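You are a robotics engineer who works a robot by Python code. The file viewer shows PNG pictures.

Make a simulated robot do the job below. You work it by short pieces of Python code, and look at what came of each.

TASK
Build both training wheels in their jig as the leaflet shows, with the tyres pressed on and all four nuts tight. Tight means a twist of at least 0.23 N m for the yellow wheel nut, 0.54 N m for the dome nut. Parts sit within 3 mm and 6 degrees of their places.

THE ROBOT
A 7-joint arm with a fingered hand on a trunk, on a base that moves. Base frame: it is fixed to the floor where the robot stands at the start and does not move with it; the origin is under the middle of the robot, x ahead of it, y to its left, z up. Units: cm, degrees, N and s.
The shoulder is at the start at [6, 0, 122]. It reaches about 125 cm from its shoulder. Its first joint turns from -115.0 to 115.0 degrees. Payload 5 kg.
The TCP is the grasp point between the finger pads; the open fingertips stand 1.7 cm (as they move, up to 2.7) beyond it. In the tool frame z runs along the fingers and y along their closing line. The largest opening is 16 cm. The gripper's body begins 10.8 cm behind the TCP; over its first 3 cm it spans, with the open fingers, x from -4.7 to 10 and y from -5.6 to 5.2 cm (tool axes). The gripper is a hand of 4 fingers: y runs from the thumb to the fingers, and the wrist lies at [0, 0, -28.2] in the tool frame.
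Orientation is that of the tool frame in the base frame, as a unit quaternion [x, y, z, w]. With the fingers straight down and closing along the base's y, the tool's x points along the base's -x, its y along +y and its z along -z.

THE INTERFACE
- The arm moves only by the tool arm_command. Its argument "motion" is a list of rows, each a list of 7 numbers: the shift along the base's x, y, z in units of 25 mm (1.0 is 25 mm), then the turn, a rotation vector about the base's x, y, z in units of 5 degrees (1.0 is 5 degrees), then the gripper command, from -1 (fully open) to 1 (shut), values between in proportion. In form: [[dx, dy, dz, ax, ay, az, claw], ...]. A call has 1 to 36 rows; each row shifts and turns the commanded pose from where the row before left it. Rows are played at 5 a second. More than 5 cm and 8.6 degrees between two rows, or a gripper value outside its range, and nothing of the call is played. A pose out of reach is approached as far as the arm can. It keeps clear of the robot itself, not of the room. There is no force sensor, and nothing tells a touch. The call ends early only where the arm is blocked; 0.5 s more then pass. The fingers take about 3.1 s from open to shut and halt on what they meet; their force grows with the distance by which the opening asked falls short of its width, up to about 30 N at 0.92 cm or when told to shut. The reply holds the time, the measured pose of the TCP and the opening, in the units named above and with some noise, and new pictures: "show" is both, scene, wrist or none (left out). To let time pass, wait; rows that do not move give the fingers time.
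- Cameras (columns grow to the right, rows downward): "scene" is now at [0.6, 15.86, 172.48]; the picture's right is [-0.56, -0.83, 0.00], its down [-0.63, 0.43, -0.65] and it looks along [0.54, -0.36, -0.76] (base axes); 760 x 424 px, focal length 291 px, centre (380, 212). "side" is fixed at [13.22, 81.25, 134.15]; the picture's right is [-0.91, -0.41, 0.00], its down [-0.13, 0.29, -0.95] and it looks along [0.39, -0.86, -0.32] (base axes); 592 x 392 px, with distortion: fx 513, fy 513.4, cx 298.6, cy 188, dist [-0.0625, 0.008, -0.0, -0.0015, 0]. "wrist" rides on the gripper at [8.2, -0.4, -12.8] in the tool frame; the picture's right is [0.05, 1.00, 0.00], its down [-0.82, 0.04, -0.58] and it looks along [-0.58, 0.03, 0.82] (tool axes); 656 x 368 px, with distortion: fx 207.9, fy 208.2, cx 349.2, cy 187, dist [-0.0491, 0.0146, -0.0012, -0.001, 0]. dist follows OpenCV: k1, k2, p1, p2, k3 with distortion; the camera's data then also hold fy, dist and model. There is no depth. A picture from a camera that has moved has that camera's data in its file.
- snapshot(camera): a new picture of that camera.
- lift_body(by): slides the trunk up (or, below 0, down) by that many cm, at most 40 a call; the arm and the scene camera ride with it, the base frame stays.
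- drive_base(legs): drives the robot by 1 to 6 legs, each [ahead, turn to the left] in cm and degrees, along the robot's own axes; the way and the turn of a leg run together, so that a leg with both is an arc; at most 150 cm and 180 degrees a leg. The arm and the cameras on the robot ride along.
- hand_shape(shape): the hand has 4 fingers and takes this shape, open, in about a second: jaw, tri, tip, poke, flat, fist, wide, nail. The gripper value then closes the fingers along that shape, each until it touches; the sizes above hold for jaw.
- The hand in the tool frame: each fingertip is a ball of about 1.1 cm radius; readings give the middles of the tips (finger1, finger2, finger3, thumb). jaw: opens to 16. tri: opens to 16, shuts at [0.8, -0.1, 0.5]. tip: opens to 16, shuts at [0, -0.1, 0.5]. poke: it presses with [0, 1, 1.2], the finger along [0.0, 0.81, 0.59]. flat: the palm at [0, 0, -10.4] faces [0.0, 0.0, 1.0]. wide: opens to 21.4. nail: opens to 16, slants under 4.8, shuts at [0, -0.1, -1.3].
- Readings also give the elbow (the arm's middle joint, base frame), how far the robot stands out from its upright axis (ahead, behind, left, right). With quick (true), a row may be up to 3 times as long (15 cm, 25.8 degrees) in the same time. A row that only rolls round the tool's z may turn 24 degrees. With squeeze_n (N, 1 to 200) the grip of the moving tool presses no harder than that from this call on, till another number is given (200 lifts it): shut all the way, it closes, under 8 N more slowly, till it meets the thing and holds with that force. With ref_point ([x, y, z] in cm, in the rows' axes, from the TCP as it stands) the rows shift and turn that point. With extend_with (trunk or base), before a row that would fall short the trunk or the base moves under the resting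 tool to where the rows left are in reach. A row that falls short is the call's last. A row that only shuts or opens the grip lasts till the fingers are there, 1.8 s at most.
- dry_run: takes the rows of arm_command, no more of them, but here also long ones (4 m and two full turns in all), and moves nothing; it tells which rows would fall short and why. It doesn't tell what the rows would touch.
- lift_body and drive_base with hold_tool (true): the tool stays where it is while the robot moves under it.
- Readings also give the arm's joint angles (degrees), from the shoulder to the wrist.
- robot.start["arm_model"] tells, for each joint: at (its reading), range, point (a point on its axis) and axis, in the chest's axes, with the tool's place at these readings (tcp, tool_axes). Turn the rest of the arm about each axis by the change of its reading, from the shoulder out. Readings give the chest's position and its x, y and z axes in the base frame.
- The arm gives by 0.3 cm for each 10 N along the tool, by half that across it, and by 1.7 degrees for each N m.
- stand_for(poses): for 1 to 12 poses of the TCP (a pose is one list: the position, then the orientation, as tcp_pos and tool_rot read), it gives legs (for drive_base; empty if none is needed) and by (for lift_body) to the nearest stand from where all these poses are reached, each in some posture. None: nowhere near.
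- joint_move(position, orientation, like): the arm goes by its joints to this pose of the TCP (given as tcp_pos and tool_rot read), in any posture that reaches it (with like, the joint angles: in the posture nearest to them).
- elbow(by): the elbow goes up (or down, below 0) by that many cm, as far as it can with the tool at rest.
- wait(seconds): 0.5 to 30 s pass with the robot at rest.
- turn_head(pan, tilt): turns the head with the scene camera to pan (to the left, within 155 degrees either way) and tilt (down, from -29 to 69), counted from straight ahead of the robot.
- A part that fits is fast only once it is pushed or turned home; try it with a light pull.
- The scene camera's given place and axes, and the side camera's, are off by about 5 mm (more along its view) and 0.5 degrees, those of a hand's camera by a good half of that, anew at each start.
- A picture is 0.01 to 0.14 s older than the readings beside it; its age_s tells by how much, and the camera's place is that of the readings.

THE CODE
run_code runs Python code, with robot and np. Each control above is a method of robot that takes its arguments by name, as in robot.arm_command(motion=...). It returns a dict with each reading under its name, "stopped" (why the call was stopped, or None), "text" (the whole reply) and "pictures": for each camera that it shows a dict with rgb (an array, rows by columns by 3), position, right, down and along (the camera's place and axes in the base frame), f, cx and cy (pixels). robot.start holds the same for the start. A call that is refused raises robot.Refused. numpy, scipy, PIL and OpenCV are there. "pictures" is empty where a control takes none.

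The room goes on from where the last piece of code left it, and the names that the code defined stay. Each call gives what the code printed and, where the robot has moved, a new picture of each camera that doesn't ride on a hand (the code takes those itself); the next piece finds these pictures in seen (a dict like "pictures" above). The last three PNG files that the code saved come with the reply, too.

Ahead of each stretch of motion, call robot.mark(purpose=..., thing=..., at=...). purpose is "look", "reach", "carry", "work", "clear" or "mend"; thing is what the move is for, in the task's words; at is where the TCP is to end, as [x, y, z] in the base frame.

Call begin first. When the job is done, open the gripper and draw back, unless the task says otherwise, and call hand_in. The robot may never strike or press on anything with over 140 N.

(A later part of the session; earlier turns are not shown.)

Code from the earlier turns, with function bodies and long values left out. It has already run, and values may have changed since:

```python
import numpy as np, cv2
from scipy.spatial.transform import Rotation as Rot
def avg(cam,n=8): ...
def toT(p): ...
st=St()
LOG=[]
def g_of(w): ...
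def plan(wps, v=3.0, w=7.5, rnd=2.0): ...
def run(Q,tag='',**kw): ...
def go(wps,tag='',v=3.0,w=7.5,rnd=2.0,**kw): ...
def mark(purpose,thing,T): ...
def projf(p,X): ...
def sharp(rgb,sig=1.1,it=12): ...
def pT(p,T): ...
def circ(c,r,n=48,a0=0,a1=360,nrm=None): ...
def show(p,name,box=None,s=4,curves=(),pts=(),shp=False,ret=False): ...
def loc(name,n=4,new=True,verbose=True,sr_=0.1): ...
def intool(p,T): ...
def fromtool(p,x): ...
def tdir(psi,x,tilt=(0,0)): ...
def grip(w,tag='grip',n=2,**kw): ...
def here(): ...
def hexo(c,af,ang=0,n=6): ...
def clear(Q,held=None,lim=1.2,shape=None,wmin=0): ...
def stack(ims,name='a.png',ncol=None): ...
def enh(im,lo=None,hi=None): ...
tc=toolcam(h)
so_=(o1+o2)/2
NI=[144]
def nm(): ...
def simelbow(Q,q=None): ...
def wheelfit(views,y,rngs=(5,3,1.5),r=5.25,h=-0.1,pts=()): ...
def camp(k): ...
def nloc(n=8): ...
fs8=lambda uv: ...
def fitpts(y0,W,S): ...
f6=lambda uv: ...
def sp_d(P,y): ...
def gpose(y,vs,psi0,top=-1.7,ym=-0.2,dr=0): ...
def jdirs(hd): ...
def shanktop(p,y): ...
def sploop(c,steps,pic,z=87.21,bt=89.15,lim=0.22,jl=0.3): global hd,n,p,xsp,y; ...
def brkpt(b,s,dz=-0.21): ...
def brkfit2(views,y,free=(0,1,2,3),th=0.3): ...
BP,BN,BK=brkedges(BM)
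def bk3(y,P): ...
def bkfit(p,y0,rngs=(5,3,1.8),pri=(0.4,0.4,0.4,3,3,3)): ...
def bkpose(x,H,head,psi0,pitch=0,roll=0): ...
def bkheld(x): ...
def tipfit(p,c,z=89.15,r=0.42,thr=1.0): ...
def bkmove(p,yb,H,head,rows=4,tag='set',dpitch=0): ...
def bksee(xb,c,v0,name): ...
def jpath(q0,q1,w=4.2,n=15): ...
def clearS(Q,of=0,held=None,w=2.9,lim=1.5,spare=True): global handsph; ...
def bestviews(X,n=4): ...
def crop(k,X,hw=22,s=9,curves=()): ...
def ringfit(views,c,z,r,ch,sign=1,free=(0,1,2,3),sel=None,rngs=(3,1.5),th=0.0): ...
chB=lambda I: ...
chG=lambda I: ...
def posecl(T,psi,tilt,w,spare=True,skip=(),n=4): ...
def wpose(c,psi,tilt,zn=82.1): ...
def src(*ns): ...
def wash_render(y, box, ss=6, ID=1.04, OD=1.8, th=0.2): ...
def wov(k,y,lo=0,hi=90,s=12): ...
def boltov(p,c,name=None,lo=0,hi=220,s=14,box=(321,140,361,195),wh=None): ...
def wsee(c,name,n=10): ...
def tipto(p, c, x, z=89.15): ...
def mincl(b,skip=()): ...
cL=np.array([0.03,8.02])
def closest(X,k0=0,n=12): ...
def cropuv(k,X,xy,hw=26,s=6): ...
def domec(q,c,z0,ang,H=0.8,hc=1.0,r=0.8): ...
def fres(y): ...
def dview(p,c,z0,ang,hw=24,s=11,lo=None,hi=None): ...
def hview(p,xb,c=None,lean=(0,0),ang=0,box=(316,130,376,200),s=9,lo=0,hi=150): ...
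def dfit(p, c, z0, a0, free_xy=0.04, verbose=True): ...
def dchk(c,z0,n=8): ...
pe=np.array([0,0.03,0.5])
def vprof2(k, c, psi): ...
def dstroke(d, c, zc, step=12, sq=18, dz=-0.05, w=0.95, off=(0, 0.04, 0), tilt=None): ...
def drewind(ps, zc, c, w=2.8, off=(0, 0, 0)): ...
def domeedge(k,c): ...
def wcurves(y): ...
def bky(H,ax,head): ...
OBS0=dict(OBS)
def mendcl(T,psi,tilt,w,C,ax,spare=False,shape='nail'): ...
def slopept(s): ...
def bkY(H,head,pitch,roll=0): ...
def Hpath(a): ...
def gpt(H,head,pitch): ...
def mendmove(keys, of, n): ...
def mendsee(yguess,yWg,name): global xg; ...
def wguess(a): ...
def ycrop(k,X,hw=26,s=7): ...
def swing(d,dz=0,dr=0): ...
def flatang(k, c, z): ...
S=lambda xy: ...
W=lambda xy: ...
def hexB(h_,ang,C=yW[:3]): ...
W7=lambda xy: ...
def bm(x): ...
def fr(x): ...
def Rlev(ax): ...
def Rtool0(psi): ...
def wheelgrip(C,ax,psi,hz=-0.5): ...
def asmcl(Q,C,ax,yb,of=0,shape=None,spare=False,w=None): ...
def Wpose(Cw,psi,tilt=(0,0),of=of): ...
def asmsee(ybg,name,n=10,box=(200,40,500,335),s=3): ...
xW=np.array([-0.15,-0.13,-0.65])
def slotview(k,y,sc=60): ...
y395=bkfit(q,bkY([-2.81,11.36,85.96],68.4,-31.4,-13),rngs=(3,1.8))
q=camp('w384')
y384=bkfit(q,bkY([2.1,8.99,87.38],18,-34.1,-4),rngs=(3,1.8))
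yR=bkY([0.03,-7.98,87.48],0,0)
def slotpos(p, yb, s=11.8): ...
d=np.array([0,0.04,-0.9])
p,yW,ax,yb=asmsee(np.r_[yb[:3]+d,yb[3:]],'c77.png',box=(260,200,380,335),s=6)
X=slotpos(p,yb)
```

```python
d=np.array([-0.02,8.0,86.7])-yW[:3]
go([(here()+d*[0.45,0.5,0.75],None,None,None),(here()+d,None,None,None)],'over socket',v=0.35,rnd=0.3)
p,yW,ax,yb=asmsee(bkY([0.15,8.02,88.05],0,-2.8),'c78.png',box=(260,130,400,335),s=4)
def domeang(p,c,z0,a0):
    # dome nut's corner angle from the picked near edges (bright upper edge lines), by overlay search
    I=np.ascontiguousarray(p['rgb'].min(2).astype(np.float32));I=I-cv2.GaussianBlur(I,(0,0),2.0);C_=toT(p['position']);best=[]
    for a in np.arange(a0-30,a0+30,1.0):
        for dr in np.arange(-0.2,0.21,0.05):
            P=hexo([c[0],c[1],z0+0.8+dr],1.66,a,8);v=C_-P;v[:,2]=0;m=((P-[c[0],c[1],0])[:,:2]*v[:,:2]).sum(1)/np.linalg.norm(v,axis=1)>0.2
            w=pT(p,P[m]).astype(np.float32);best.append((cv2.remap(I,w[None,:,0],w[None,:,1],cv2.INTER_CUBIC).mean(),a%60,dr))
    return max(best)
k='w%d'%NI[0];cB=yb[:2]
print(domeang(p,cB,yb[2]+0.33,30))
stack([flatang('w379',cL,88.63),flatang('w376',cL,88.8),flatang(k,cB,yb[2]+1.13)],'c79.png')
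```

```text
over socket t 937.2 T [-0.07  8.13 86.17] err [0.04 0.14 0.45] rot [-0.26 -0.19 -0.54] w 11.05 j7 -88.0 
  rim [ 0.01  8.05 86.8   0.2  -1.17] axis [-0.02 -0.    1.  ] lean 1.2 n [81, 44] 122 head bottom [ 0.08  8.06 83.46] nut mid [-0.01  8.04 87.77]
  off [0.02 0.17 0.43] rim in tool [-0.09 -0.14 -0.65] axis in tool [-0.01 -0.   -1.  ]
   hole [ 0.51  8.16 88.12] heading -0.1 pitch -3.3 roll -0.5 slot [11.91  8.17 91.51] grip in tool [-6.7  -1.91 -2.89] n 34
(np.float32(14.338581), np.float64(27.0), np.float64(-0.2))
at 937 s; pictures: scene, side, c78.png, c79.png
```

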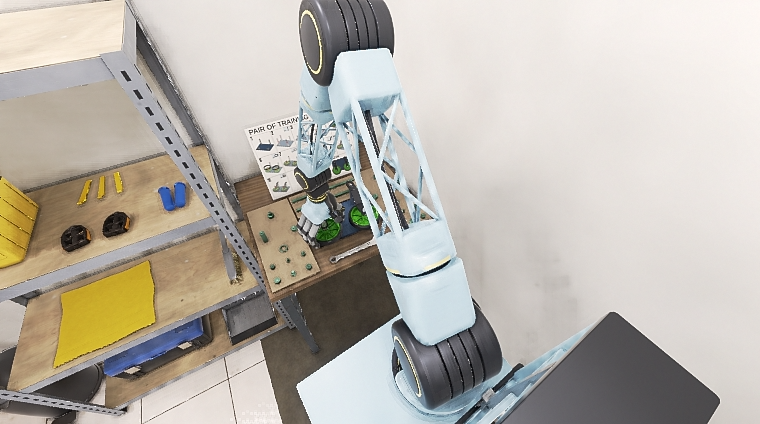

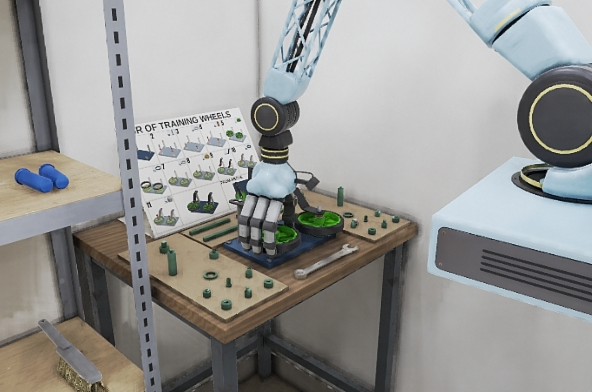

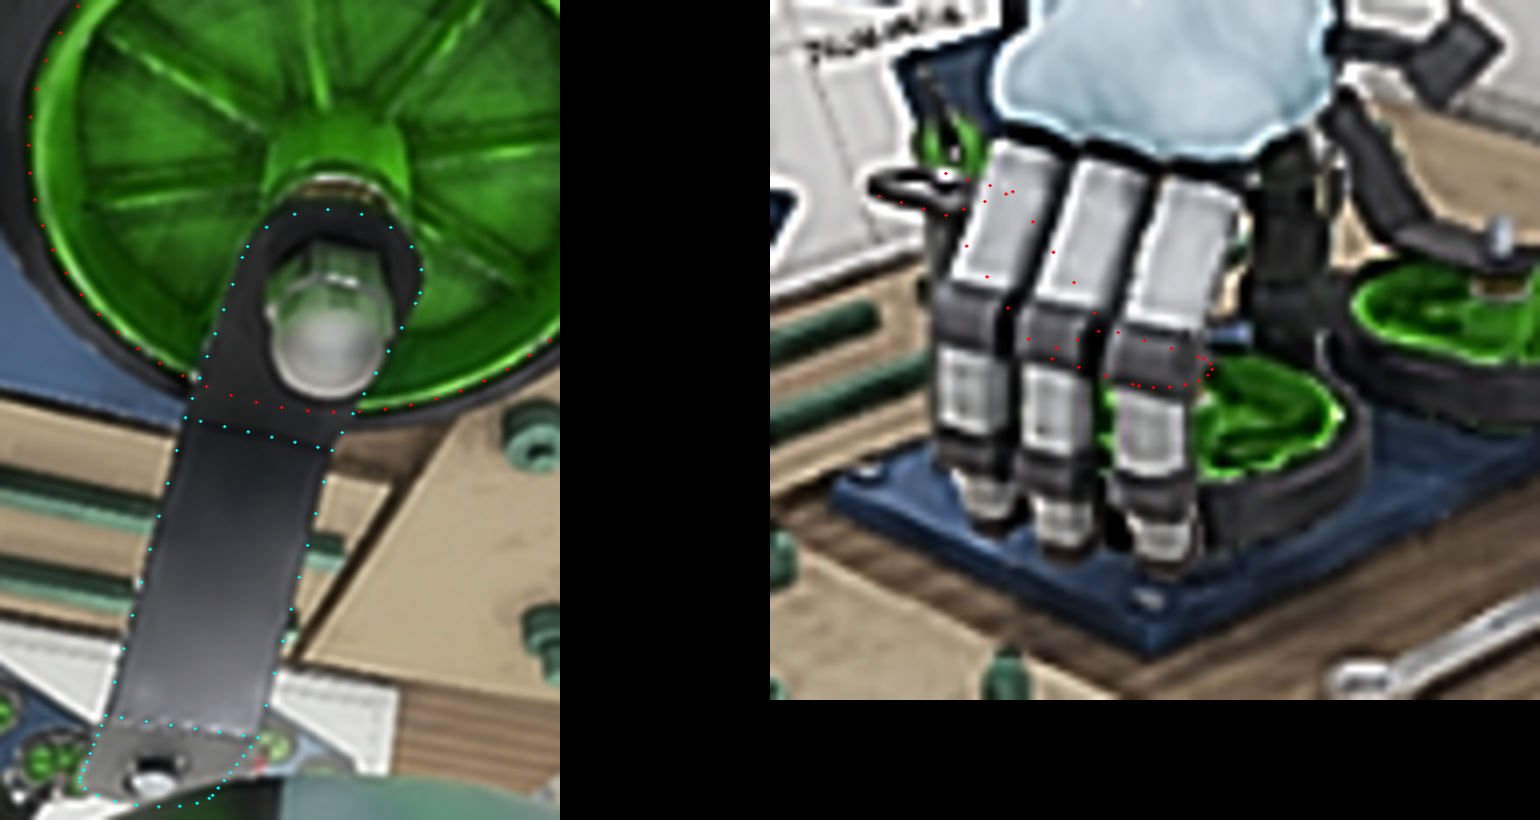

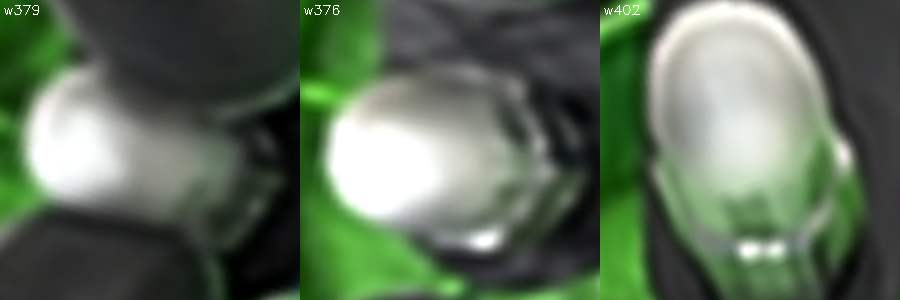

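```python
def wturn(d,dxyz=(0,0,0),n=3):
    c=here()+tdir(st.psi,xW,st.tilt);return [np.r_[c+np.array(dxyz)*a-tdir(st.psi+d*a,xW,st.tilt),st.psi+d*a,st.tilt,st.g] for a in np.arange(1,n+1)/n]
run(np.array(wturn(-6,(-0.04,-0.06,-0.1))),'turn')
p=loc(nm(),n=10,verbose=False);k='w%d'%NI[0];print(domeang(p,[0.3,8.1],88.3,25),fromtool(p,xW));im1=flatang(k,[0.3,8.1],89.1)
c=fromtool(p,xW);d=np.array([-0.05,7.98,86.1])-c;print(d)
go([(here()+d*[1,1,0.3],None,None,None),(here()+d,None,None,None)],'seat',v=0.17,rnd=0.1)
p,yW,ax,yb=asmsee(bkY([0.3,8.05,87.6],0,-1),'c80.png',box=(260,130,400,335),s=4);k='w%d'%NI[0]
stack([im1,flatang(k,[0.1,8.05],yb[2]+1.13)],'c81.png')
```

```text
turn t 938.2 T [-0.22  8.13 86.17] err [-0.08  0.19  0.55] rot [-0.26  0.06 -0.05] w 11.05 j7 -84.7 
(np.float32(19.042664), np.float64(30.0), np.float64(-5.551115123125783e-17)) [-0.04  7.97 86.73]
[-0.01  0.01 -0.63]
seat t 939.5 T [-0.15  8.17 85.63] err [0.01 0.22 0.65] rot [-0.26  0.06 -0.05] w 11.05 j7 -84.6 
  rim [-0.01  8.02 86.14  0.09 -1.07] axis [-0.02 -0.    1.  ] lean 1.1 n [80, 40] 120 head bottom [ 0.05  8.02 82.79] nut mid [-0.03  8.02 87.11]
  off [0.05 0.19 0.51] rim in tool [-0.08 -0.14 -0.65] axis in tool [-0.01 -0.   -1.  ]
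   hole [ 0.42  8.08 87.5 ] heading -0.2 pitch -0.1 roll -0.3 slot [11.62  8.07 91.52] grip in tool [-6.69 -1.28 -3.29] n 37
at 940 s; pictures: scene, side, c80.png, c81.png
```

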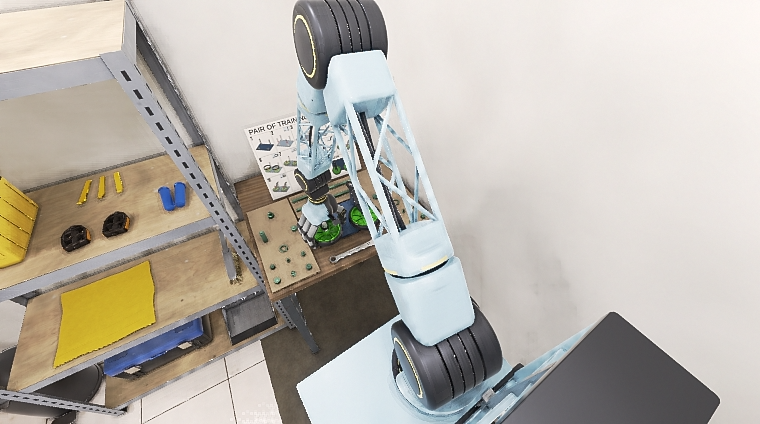

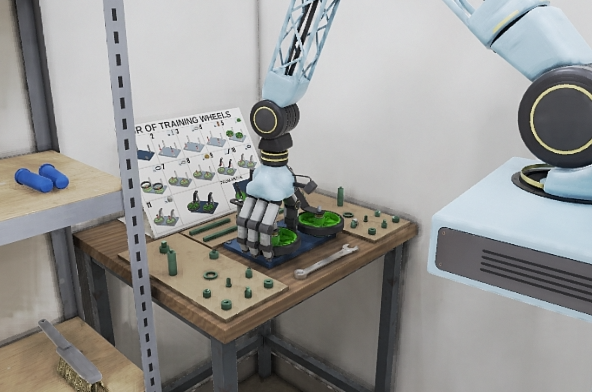

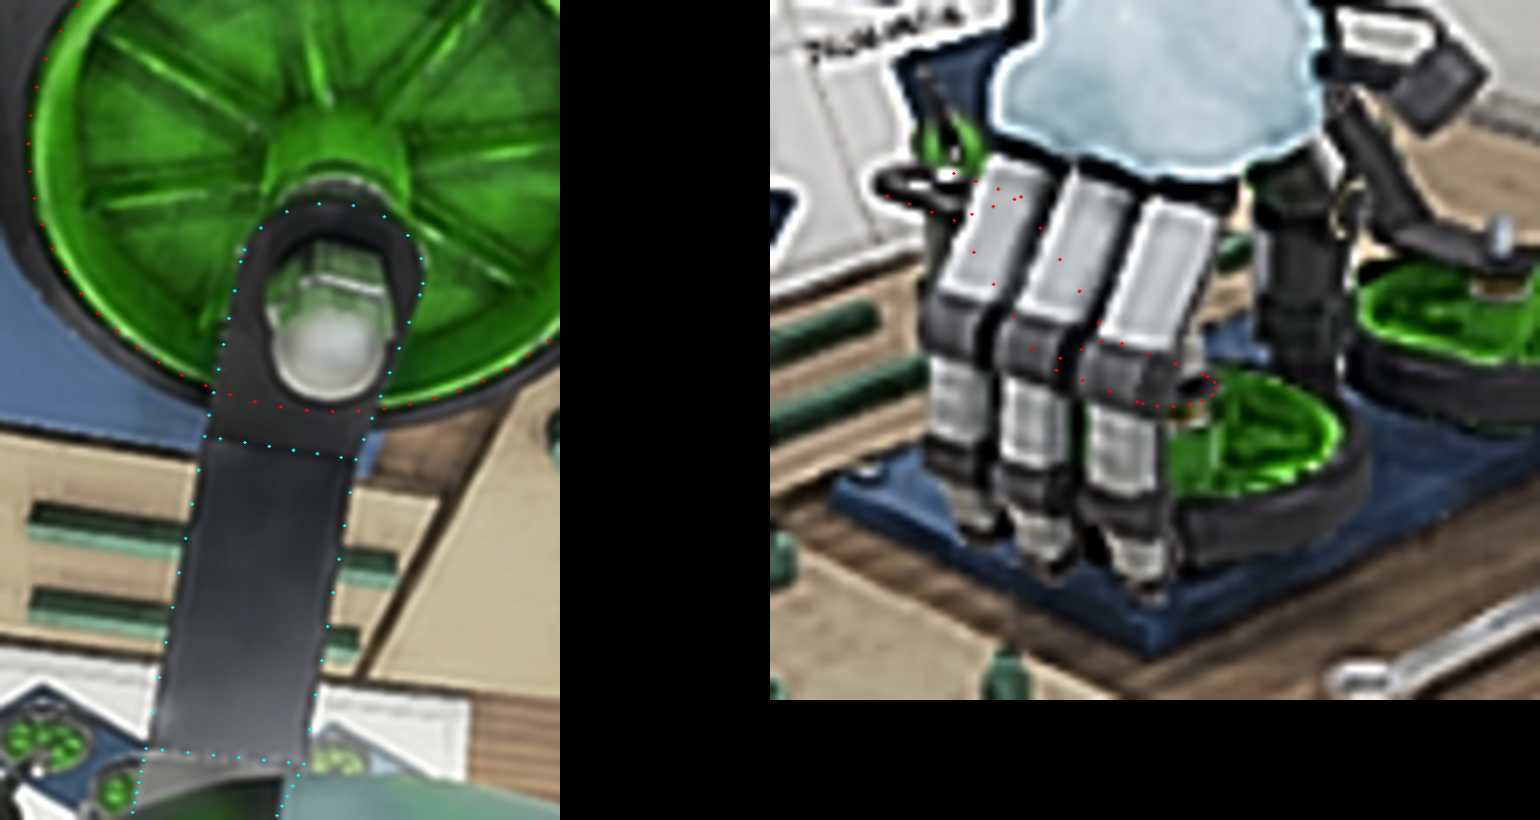

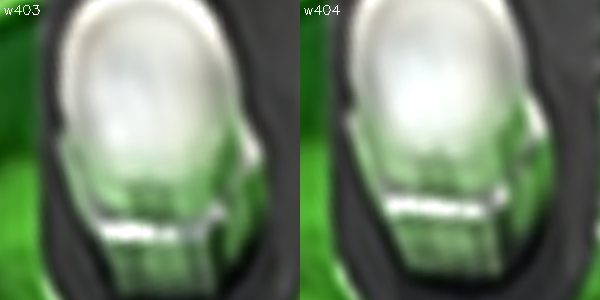

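```python
OBS=dict(OBS0);OBS['pegDL']=('cyl',[-3.01,18.52,0.78,83.0]);OBS['domeL']=('cyl',[0.03,8.02,0.98,89.75])
for k in('wheelL','wheelR','tyreL','tyreR'): OBS.pop(k,None)
of=st.off.copy();print(posecl(here()+of,st.psi,st.tilt,13.3,spare=False,n=5))
mark('clear','left wheel',here()+[0,0,6.5])
grip(13.2,n=3);print(st.last['fingertips'])
go([(here()+[0,0,6.0],None,None,None)],'up',v=1.5)
p=loc(nm(),n=14);sd=avg('side',10)
yW,ax=wheelfit([(p,np.zeros(2),1,2,1),(sd,so_,0.7,2,0.6)],[0,8,86.1,0,0],rngs=(4,2.5,1.5))
yWR,axR=wheelfit([(p,np.zeros(2),1,2,1),(sd,so_,0.7,2,0.6)],[0,-8,86.1,0,0],rngs=(4,2.5,1.5))
yb=bkfit(p,bkY([0.1,8.02,87.5],0,0),rngs=(4,2.5,1.8),pri=(0.3,0.3,0.15,2,2,2))
stack([show(p,'',(270,60,430,270),s=4,shp=True,ret=True,curves=[bk3(bkY([0.03,8.02,87.5],0,0),BP),wcurves(np.array([0,8,86.09,0,0]))[0]]),show(sd,'',(225,175,350,275),s=7,shp=True,ret=True)],'c82.png')
```

```text
[('whlL', 0.22), ('whlR', 0.87), ('pegDL', 2.17), ('jig', 2.27), ('boardL', 2.87)]
grip t 941.3 T [-0.14  8.17 85.61] err [0.02 0.22 0.63] rot [-0.12 -0.02 -0.16] w 13.31 j7 -84.6 
  tips [-0.04, 7.72, 0.55] [-0.02, -7.88, 0.35]
[[2.98, 7.58, 0.69], [-0.04, 7.72, 0.55], [-2.97, 7.55, 0.68], [-0.02, -7.88, 0.35]]
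up t 942.9 T [-0.32  7.95 91.24] err [-0.16  0.    0.26] rot [-0.12 -0.02 -0.27] w 13.31 j7 -85.5 
 loc w405 n 211 med 0.12 dv [ 0.01  0.23 -0.07  0.06 -0.08  0.03] sd [0.02 0.02 0.02] tool [-0.23  7.99 91.31] off [-0.08  0.04  0.33] roff [-0.21 -0.04 -0.13]
  rim [-0.04  8.03 85.98 -0.43 -1.46] axis [-0.03  0.01  1.  ] lean 1.5 n [82, 72] 152 head bottom [ 0.05  8.01 82.63] nut mid [-0.06  8.04 86.95]
  rim [-0.07 -7.93 85.94  0.09 -1.05] axis [-0.02 -0.    1.  ] lean 1.1 n [79, 76] 147 head bottom [-0.   -7.93 82.59] nut mid [-0.08 -7.94 86.91]
   hole [ 0.4   8.08 87.11] heading -0.1 pitch 1.1 roll 0.1 slot [11.51  8.06 91.37] grip in tool [-6.64 -1.11  2.78] n 56
at 943 s; pictures: scene, side, c82.png
```

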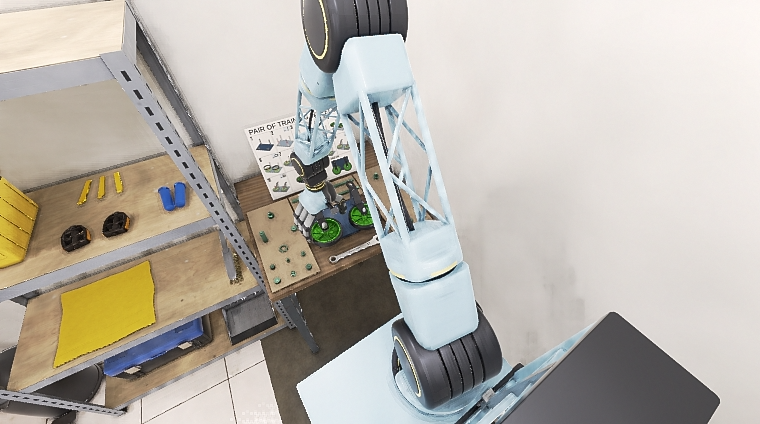

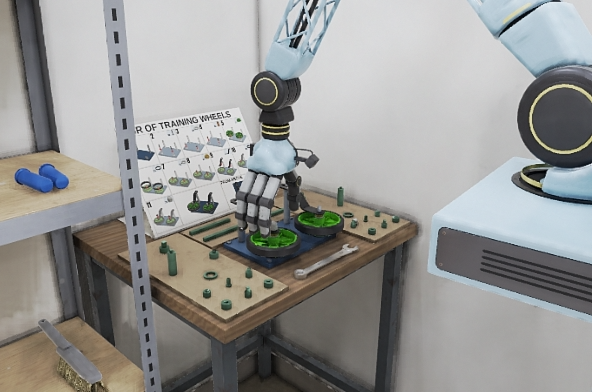

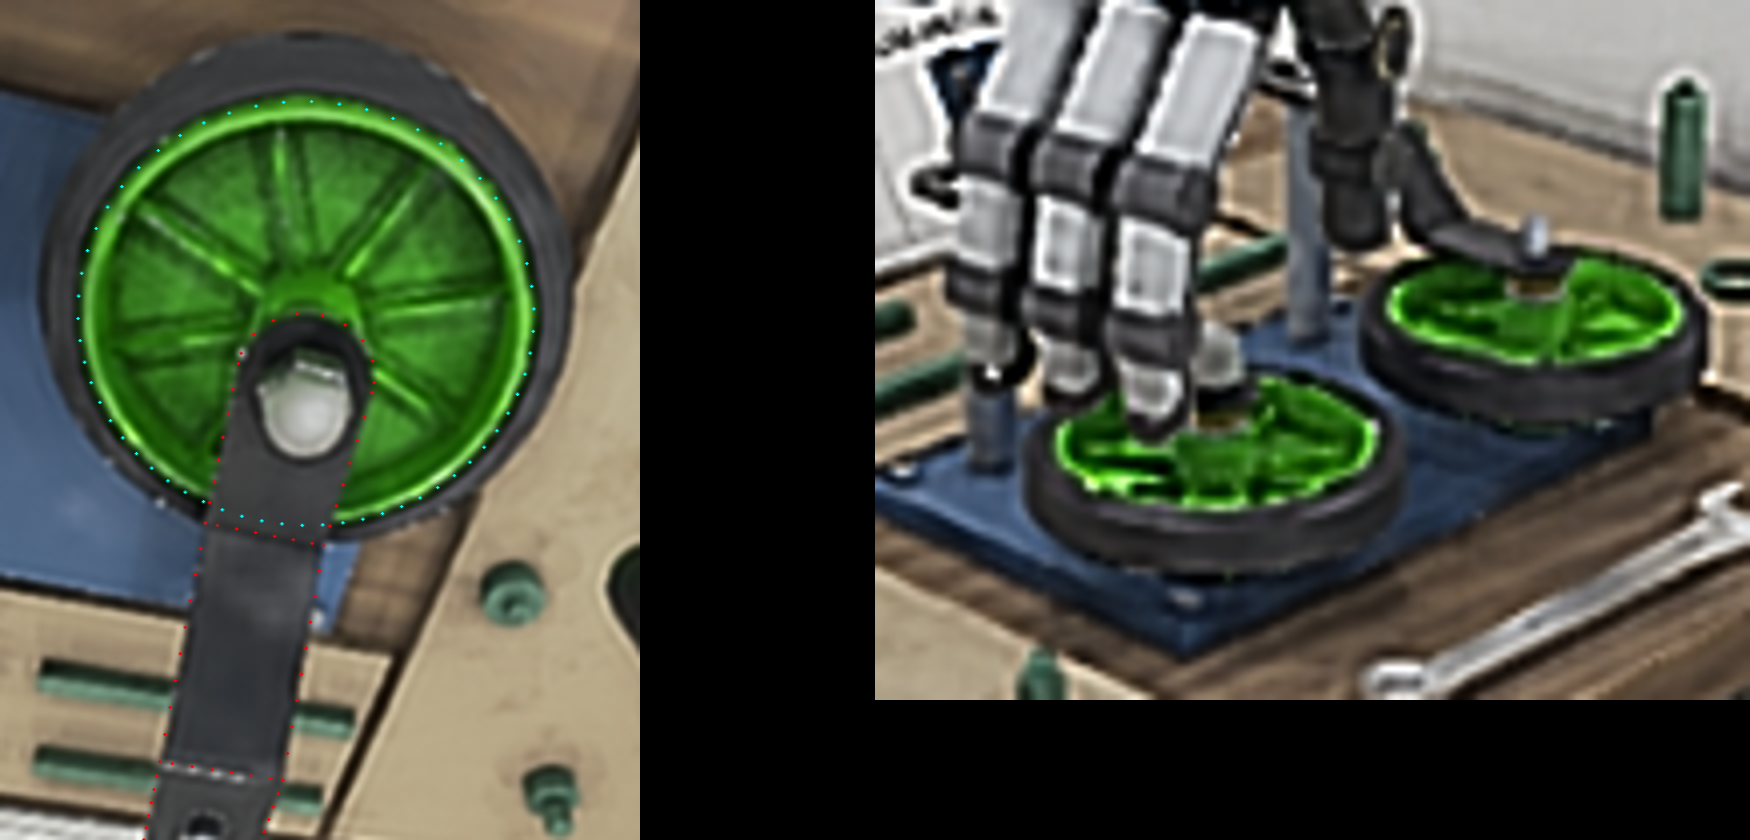

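```python
of=np.array([-0.05,0.1,0.42]);tl=(-1,0);ps=82
Tg=np.r_[cL,89.22]-tdir(ps,pe,tl)
mark('reach','dome nut (left wheel)',Tg)
Q=plan([(here()+[0,0,2.2],22,8,None),(Tg+[0,0,2.6]-of,65,3.8,tl),(Tg+[0,0,0.45]-of,ps,3.3,tl)],v=1.5,w=7,rnd=1.5);b=clear(Q+np.r_[of,0,0,0,0],lim=1.5)
if mincl(b)>0.45:
    run(Q,'reach');p,y,im=dchk(cL,87.7,n=12);print(domeedge('w%d'%NI[0],cL));stack([im,vprof2('w%d'%NI[0],cL,0)],'c83.png')
```

```text
clear: {'domeL': (0.62, '97%', [0.0, 3.0, 1.0]), 'boltL': (1.14, '97%', [0.0, 3.0, 1.0]), 'brkLj': (1.0, '97%', [0.0, -3.0, 0.0])}
reach t 946.3 T [ 0.22  8.17 90.2 ] err [0.11 0.25 0.45] rot [ 0.    0.08 -0.24] w 3.25 j7 -140.1 
w406 psi 82 tool [ 0.06  8.11 90.19] off [-0.06  0.2   0.44] roll cam -0.12 read -0.24 f2 [0.03, 2.68, 0.59] th [0.0, -2.9, 0.38]
   nut base 87.93 ang 48.6 (hand +26.6) axis [-0.05  8.02] hc 1.25 in tool [0.11 0.06 1.56] n 13 14
90.57661061978948
at 946 s; pictures: scene, side, c83.png
```

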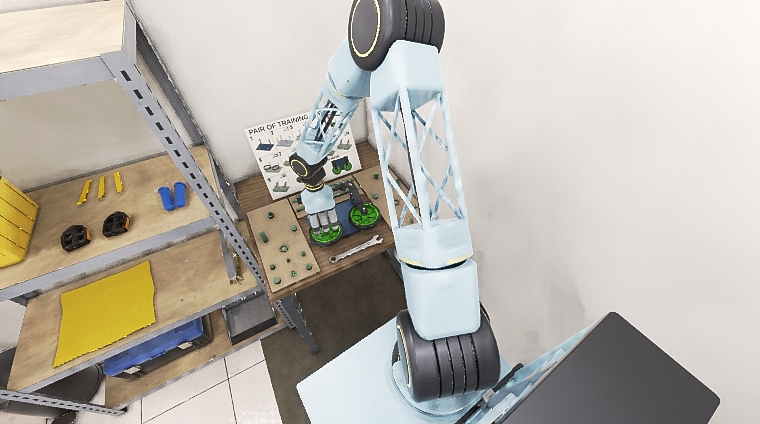

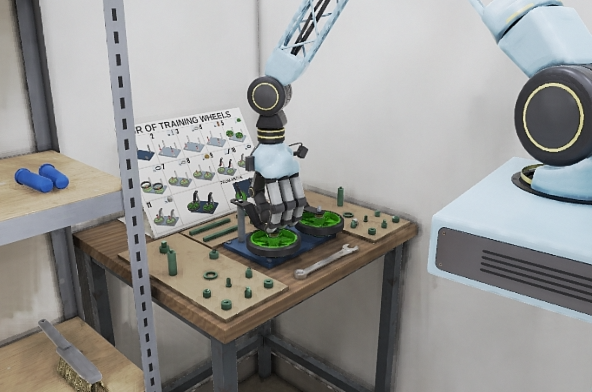

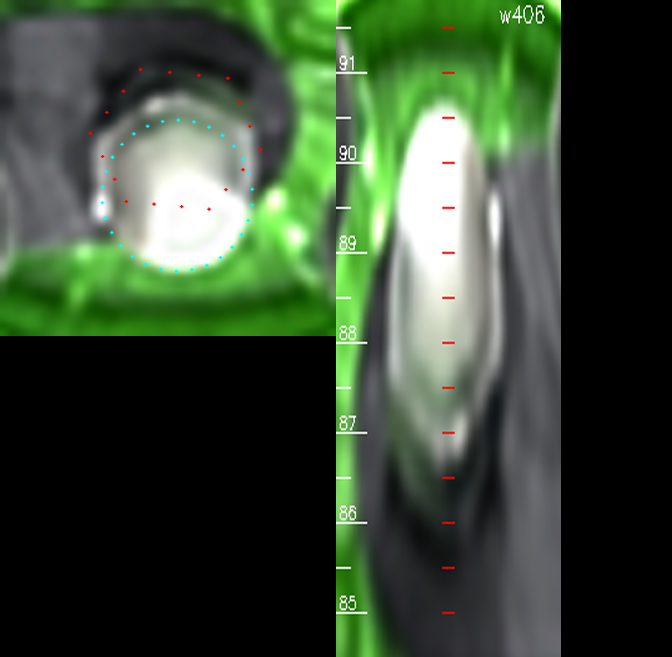

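```python
def dsee(c,n=8):
    p=loc(nm(),n=n,verbose=False);k='w%d'%NI[0];t=st.last['fingertips'];e=np.degrees((p['R']*st.R.inv()).as_rotvec())[2];er=np.degrees((Rot.from_quat(st.last['tool_rot'])*st.R.inv()).as_rotvec())[2];p['roll']=(e+er)/2;p['psi']=st.psi
    import io,contextlib
    with contextlib.redirect_stdout(io.StringIO()): w,a=wheelfit([(p,np.zeros(2),1,2,1)],[0,np.sign(c[1])*8,86.05,0,0],rngs=(7,4,1.5))
    lean=np.degrees(np.arccos(a[2]));p['lean']=lean;p['woff']=np.hypot(w[0],abs(w[1])-8)
    print(k,'psi %.0f'%st.psi,'z %.2f'%toT(p['P'])[2],'off',st.off,'roll %.2f %.2f'%(e,er),'f2',t[1],'th',t[3],'| wheel lean %.1f off %.2f'%(lean,p['woff']),'dome edge %.2f'%domeedge(k,c),'axis in tool',intool(p,[*c,89])[:2])
    im=show(dict(p,rgb=enh(p['rgb'],0,130)),'',(322,138,372,194),s=6,ret=True,shp=True);cv2.putText(im,'%s %.0f'%(k,st.psi),(3,14),0,0.5,(255,255,255),1);return p,im
def okw(p): return p['lean']<4.5 and p['woff']<0.45
mark('work','dome nut (left wheel)',here()-[0,0,0.4])
of=st.off*[0.7,0.7,1];ims=[]
for i,d in enumerate((-80,-75,-70,-70,-70)):
    dstroke(d,cL,89.2,off=of,dz=-0.02,step=10,sq=20)
    p,im=dsee(cL);ims.append(im)
    if p['roll']>0.08 or not okw(p) or abs(intool(p,[*cL,89])[0])>0.3: break
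stack(ims,'c84.png')
```

```text
screw t 949.8 T [ 0.14  7.93 89.64] err [0.06 0.08 0.4 ] rot [ 0.02  0.15 -0.28] w 1.16 j7 -82.0 
w407 psi 2 z 89.74 off [0.08 0.11 0.5 ] roll -0.24 -0.28 f2 [0.02, 1.66, 0.62] th [-0.07, -1.62, 0.33] | wheel lean 5.0 off 0.31 dome edge 89.91 axis in tool [0.12 0.06]
at 950 s; pictures: scene, side, c84.png
```

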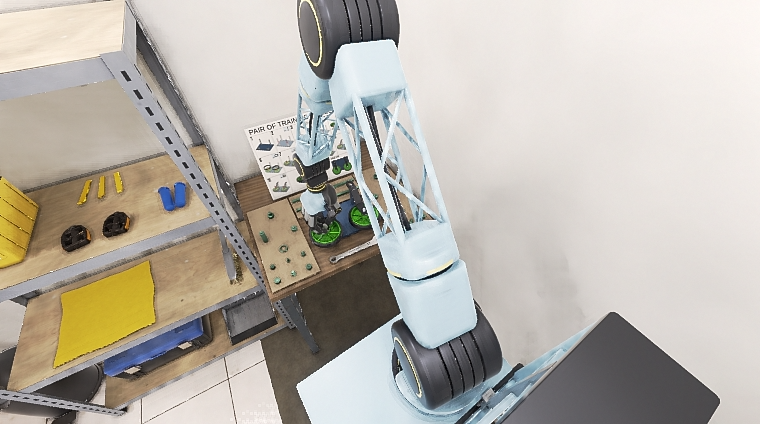

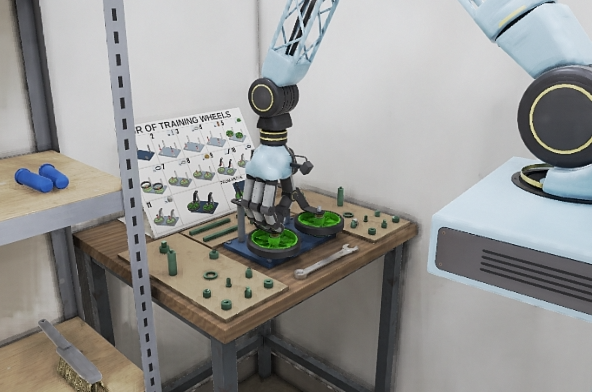

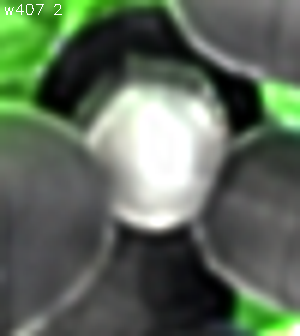

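```python
sd=avg('side',10);p=camp('w407')
yW,ax=wheelfit([(p,np.zeros(2),1,2,1),(sd,so_,0.7,2,0.6)],[0,8,86.1,0,0],rngs=(6,4,2.5,1.5))
stack([show(p,'',(270,70,430,320),s=3.4,shp=True,ret=True,curves=[bk3(bkY([0.03,8.02,87.5],0,0),BP),wcurves(np.array([0,8,86.0,0,0]))[0],domec(p,cL,87.83,0,0.8,1.15)[2]]),show(sd,'',(225,175,350,275),s=7,shp=True,ret=True)],'c85.png');print(st.last['fingertips'])
```

```text
rim [-0.3   8.05 86.01 -0.83 -5.62] axis [-0.1   0.01  1.  ] lean 5.7 n [47, 75] 119 head bottom [ 0.03  8.   82.67] nut mid [-0.4   8.07 86.97]
[[3.09, 1.11, 0.47], [0.02, 1.66, 0.62], [-3.05, 0.97, 0.53], [-0.07, -1.62, 0.33]]
at 950 s; pictures: c85.png
```

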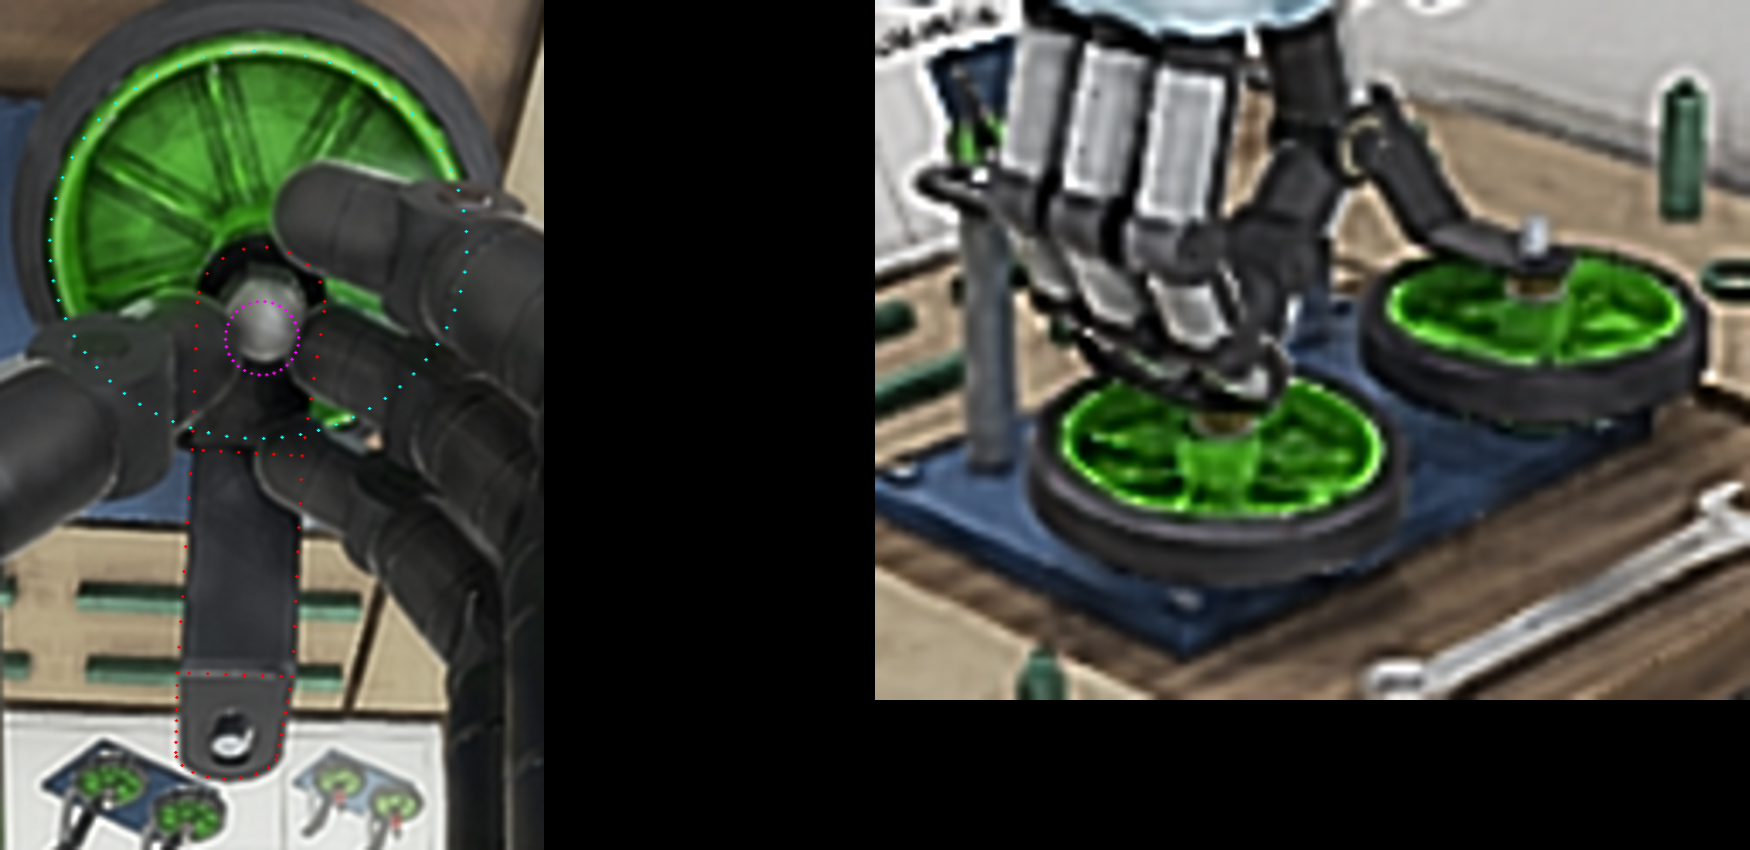

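```python
mark('mend','left wheel',here()+[0,0,0.4])
h0=here();run(np.array([np.r_[h0+[dx,0,dz],st.psi,st.tilt,g] for dx,dz,g in((0.15,0,st.g),(0.3,0,st.g),(0.3,0.05,g_of(1.8)),(0.2,0.1,g_of(2.6)),(0.05,0.35,g_of(3.3)),(0,0.5,g_of(3.3)))]),'open')
p,im=dsee(cL,n=14);k='w%d'%NI[0]
stack([im,flatang('w407',(-0.45,8.05),88.62),flatang(k,cL,88.62),flatang('w406',cL,88.62),flatang('w405',cL,88.62)],'c86.png')
```

```text
open t 952.1 T [ 0.14  8.08 90.12] err [0.07 0.23 0.38] rot [ 0.04  0.04 -0.03] w 3.35 j7 -82.2 
w408 psi 2 z 90.17 off [0.15 0.08 0.43] roll -0.07 -0.03 f2 [0.03, 2.75, 0.52] th [0.03, -2.87, 0.4] | wheel lean 1.4 off 0.08 dome edge 90.61 axis in tool [0.18 0.08]
at 952 s; pictures: scene, side, c86.png
```

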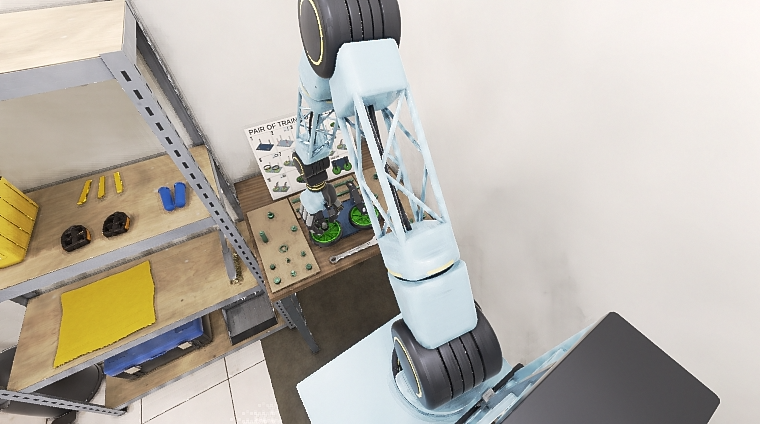

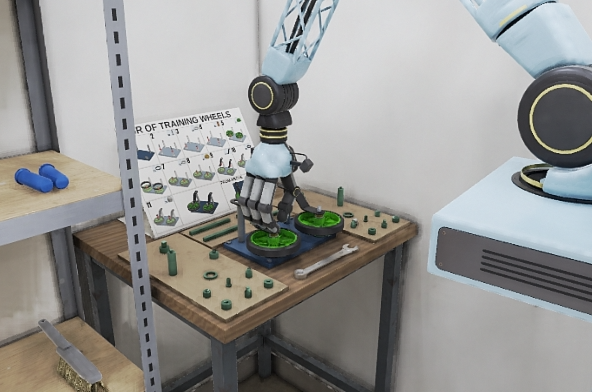

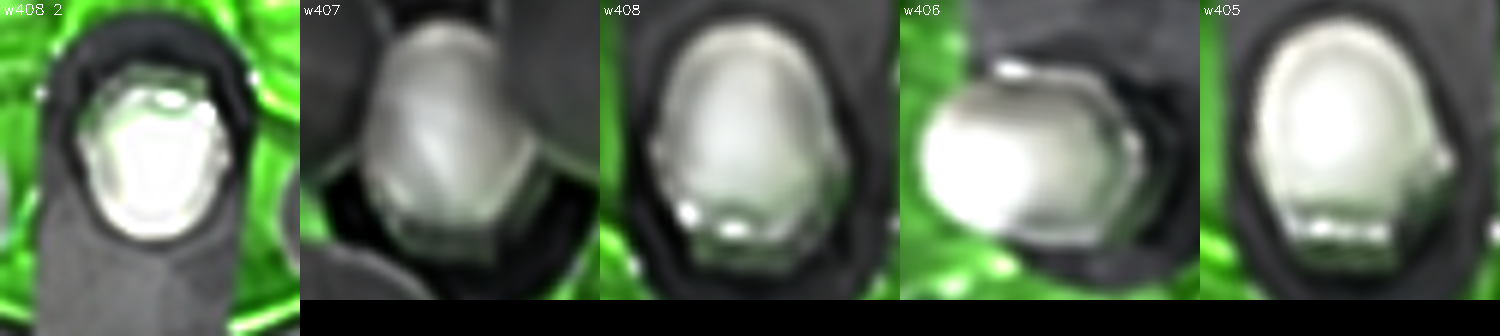

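```python
ims=[]
for k in('w373','w375','w377','w378','w379','w407'):
    q=camp(k);tp=q['read']['fingertips'];cs=[]
    for t,r in((tp[1],0.97),(tp[3],1.2)):
        t=np.array(t);n=t-tc['position'];n/=np.linalg.norm(n);cs.append(projf(tc,circ(t,r,40,nrm=n)[0]))
    im=show(dict(q,rgb=enh(np.sqrt(q['rgb'].clip(0))*16,40,220)),'',(315,135,380,195),s=7,ret=True,curves=cs);cv2.putText(im,k,(3,14),0,0.5,(255,255,255),1);ims.append(im)
stack(ims,'c87.png',3)
cDR=np.array([-1.74,-19.74])
ims=[flatang(k,cDR,81.79) for k in('w344','w345','w346','w338','w339','w348','w351')]
stack(ims,'c88.png',4)
```

```text
at 952 s; pictures: c87.png, c88.png
```

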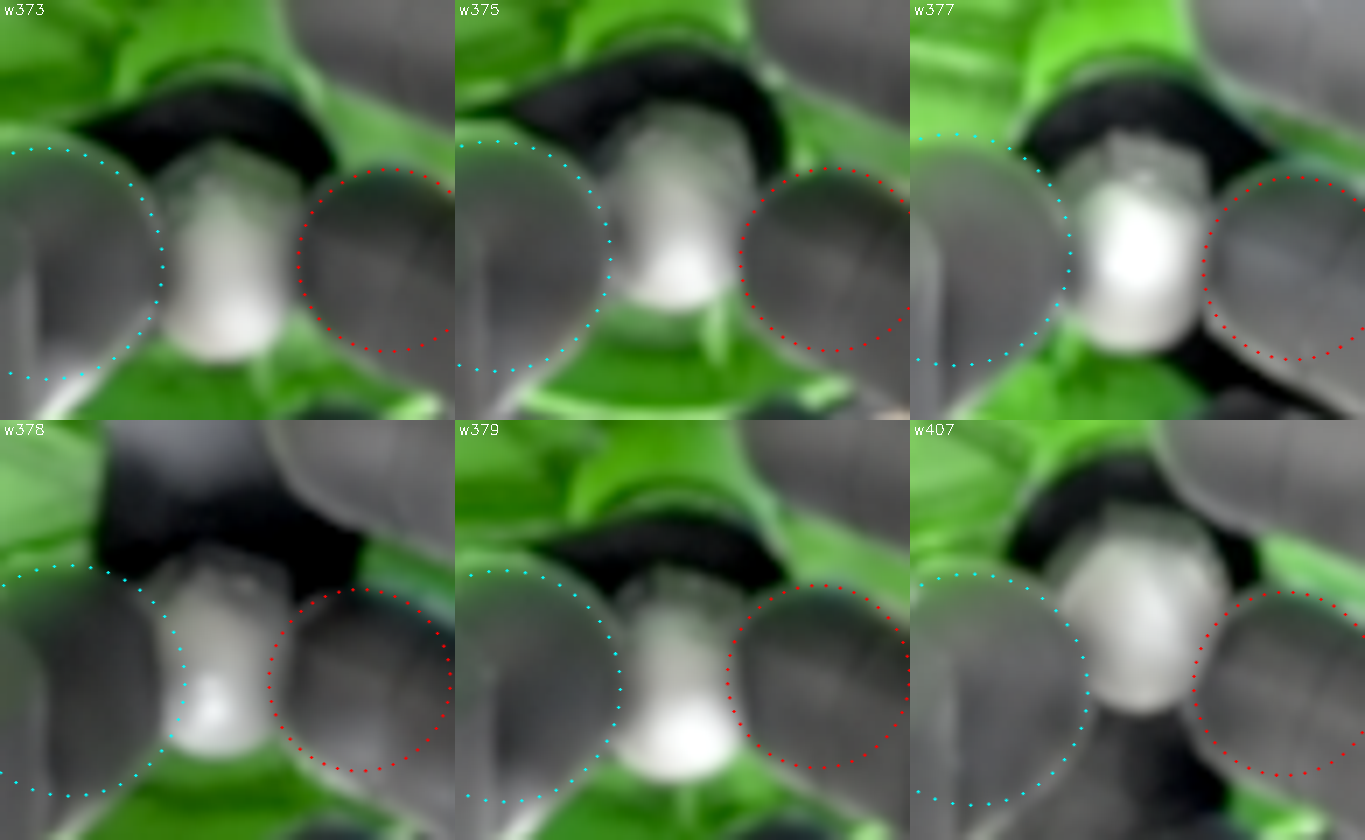

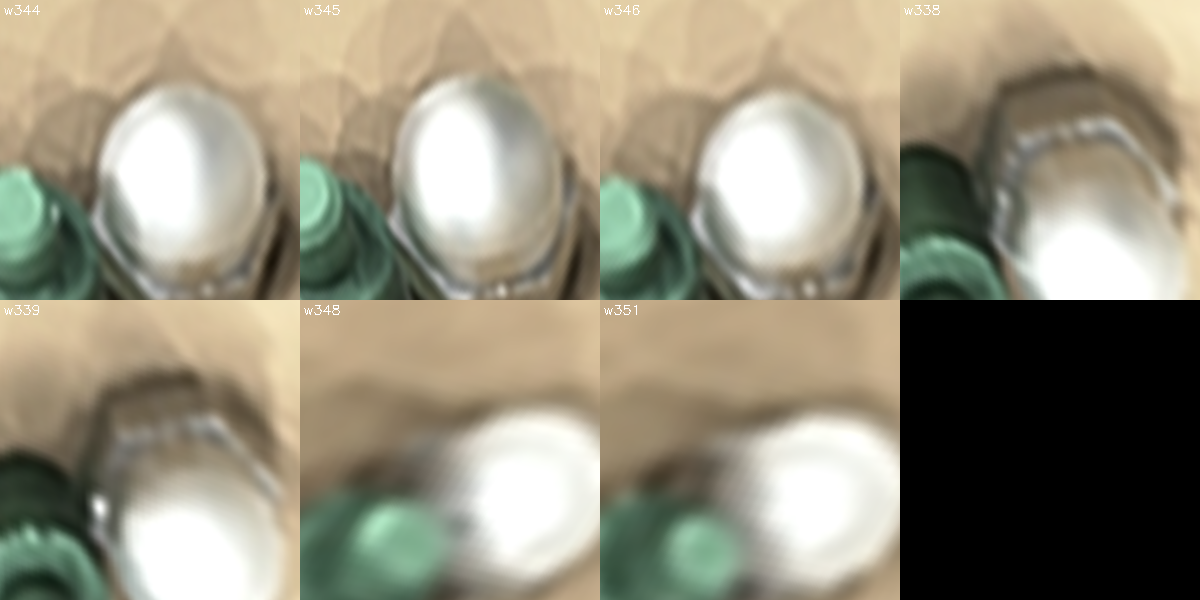

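```python
cDR=np.array([-2.32,-20.11]);OBS['domeR']=('cyl',[cDR[0],cDR[1],0.95,82.95]);OBS['pegDR']=('cyl',[-3,-18.5,0.78,82.3]);OBS['pegDRp']=('cyl',[-3,-18.5,0.42,83.05])
tl=(0,0)
for a in(-75,-83,-90):
    T=np.r_[cDR,82.3]-tdir(a,pe,tl);print(a,T,posecl(T,a,tl,2.8,skip=('boardR','table'),n=5),posecl(T,a,tl,1.5,skip=('boardR','table','domeR'),n=3))
ps=-83;Tg=np.r_[cDR,82.3]-tdir(ps,pe,tl);of=st.off*[0.3,0.7,1]
Q=plan([(here()+[-0.3,-0.3,3.2],None,None,None),(np.array([-4.5,-4,94.5])-of,-35,None,tl),(Tg+[0,0.5,10]-of,ps,3.0,tl),(Tg+[0,0,2.8]-of,ps,2.9,tl)],v=3.0,w=7,rnd=3);print(len(Q));clear(Q+np.r_[of,0,0,0,0],lim=2.0)
e,q=simelbow(Q);print(e,q)
Q2=np.array([np.r_[0,-8,90,a,0,0,0] for a in list(range(-83,81,10))+list(range(80,-300,-12))]);e,q=simelbow(Q2,q);print(dict(zip(Q2[::3,3],e[::3])))
print([(t[0],t[4]['t'],toT(np.array(t[4]['elbow'])).round(0)[1]) for t in LOG if toT(np.array(t[4]['elbow']))[1]<-17])
```

```text
-75 [ -2.35 -20.12  82.8 ] [('domeR', 0.4), ('holdR', 0.61), ('whlR', 0.67), ('pegDR', 0.99), ('pegDRp', 1.35)] [('pegDR', 0.49), ('whlR', 0.71), ('pegDRp', 0.85)]
-83 [ -2.35 -20.11  82.8 ] [('domeR', 0.4), ('holdR', 0.68), ('pegDR', 0.77), ('pegDRp', 1.13), ('whlR', 1.3)] [('pegDR', 0.29), ('pegDRp', 0.65), ('holdR', 1.0)]
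-90 [ -2.35 -20.11  82.8 ] [('domeR', 0.4), ('pegDR', 0.57), ('holdR', 0.77), ('pegDRp', 0.93), ('pegIR', 1.69)] [('pegDR', 0.1), ('pegDRp', 0.46), ('slvR', 1.1)]
17
  clear: {'boltL': (0.98, '0%', [0.0, 3.0, 1.0]), 'ynutL': (1.41, '0%', [0.0, 3.0, 1.0]), 'brkLj': (0.94, '0%', [0.0, 3.0, 1.0]), 'domeL': (0.47, '1%', [0.0, 3.0, 1.0]), 'whlR': (1.48, '96%', [3.0, 3.0, -0.0]), 'domeR': (1.52, '98%', [0.0, 2.0, 1.0]), 'pegDRp': (1.99, '98%', [0.0, -3.0, 0.0])}
[ 3.2  2.9  2.5  2.   1.6  1.1  0.6 -0.  -0.7 -1.4 -2.  -2.7 -3.4 -4.4 -5.5 -6.1 -6.5] [ 23.  46.  -9. 109.  16.  26. -45.]
{np.int64(-83): np.float64(2.4), np.int64(-53): np.float64(-0.6), np.int64(-23): np.float64(-3.5), np.int64(7): np.float64(-6.4), np.int64(37): np.float64(-9.4), np.int64(67): np.float64(-12.5), np.int64(68): np.float64(-12.5), np.int64(32): np.float64(-8.8), np.int64(-4): np.float64(-5.2), np.int64(-40): np.float64(-1.7), np.int64(-76): np.float64(1.8), np.int64(-112): np.float64(5.4), np.int64(-148): np.float64(9.1), np.int64(-184): np.float64(12.8), np.int64(-220): np.float64(16.4), np.int64(-256): np.float64(19.7), np.int64(-292): np.float64(22.5)}
[('reach', 166.7, np.float64(-20.0)), ('down', 168.2, np.float64(-20.0)), ('grip', 170.5, np.float64(-20.0)), ('lift', 171.9, np.float64(-20.0)), ('reach', 225.8, np.float64(-27.0)), ('elbow', 227.4, np.float64(-18.0)), ('down', 228.9, np.float64(-19.0)), ('slide', 230.8, np.float64(-18.0)), ('slide', 232.0, np.float64(-17.0)), ('turn', 498.0, np.float64(-20.0)), ('turn', 501.7, np.float64(-19.0)), ('hover', 502.8, np.float64(-24.0)), ('down', 504.5, np.float64(-22.0)), ('grip', 506.0, np.float64(-22.0)), ('lift', 507.7, np.float64(-19.0))]
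at 952 s; pictures: none, as the robot has not moved
```

```python
ps=-80;Tg=np.r_[cDR,82.3]-tdir(ps,pe,tl)
mark('reach','dome nut (right wheel)',Tg)
Q=plan([(here()+[0,0,2.4],None,None,None),(here()+[-1.2,-2,4.2],-4,None,None),(np.array([-4.5,-6,94.5])-of,-40,None,tl),(Tg+[-0.3,0.3,9]-of,ps,3.0,tl),(Tg+[0,0,2.8]-of,ps,2.9,tl)],v=3.0,w=7,rnd=2);print(len(Q));b=clear(Q[2:]+np.r_[of,0,0,0,0],lim=1.5)
run(Q,'reach');p=loc(nm(),n=12);k='w%d'%NI[0];print(st.last['fingertips'])
stack(dview(p,cDR,80.99,37,hw=26,s=10)+[flatang(k,cDR,81.79)],'c89.png')
```

```text
17
  clear: {'boltL': (0.95, '2%', [0.0, 3.0, 1.0]), 'ynutL': (1.41, '0%', [0.0, 3.0, 1.0]), 'brkLj': (0.94, '0%', [0.0, 3.0, 1.0]), 'domeL': (0.14, '2%', [0.0, 3.0, 1.0]), 'whlR': (1.31, '97%', [3.0, 4.0, -1.0])}
reach t 955.9 T [ -2.35 -20.17  85.73] err [0.04 0.   0.56] rot [ 0.14 -0.22 -0.4 ] w 2.97 j7 -47.2 
 loc w409 n 125 med 0.12 dv [-0.01  0.07 -0.05 -0.06  0.01 -0.08] sd [0.03 0.02 0.02] tool [ -2.3  -20.27  85.64] off [ 0.1  -0.11  0.48] roff [ 0.12 -0.14 -0.35]
[[3.01, 2.51, 0.62], [-0.05, 2.45, 0.57], [-2.95, 2.51, 0.66], [0.02, -2.75, 0.45]]
at 956 s; pictures: scene, side, c89.png
```

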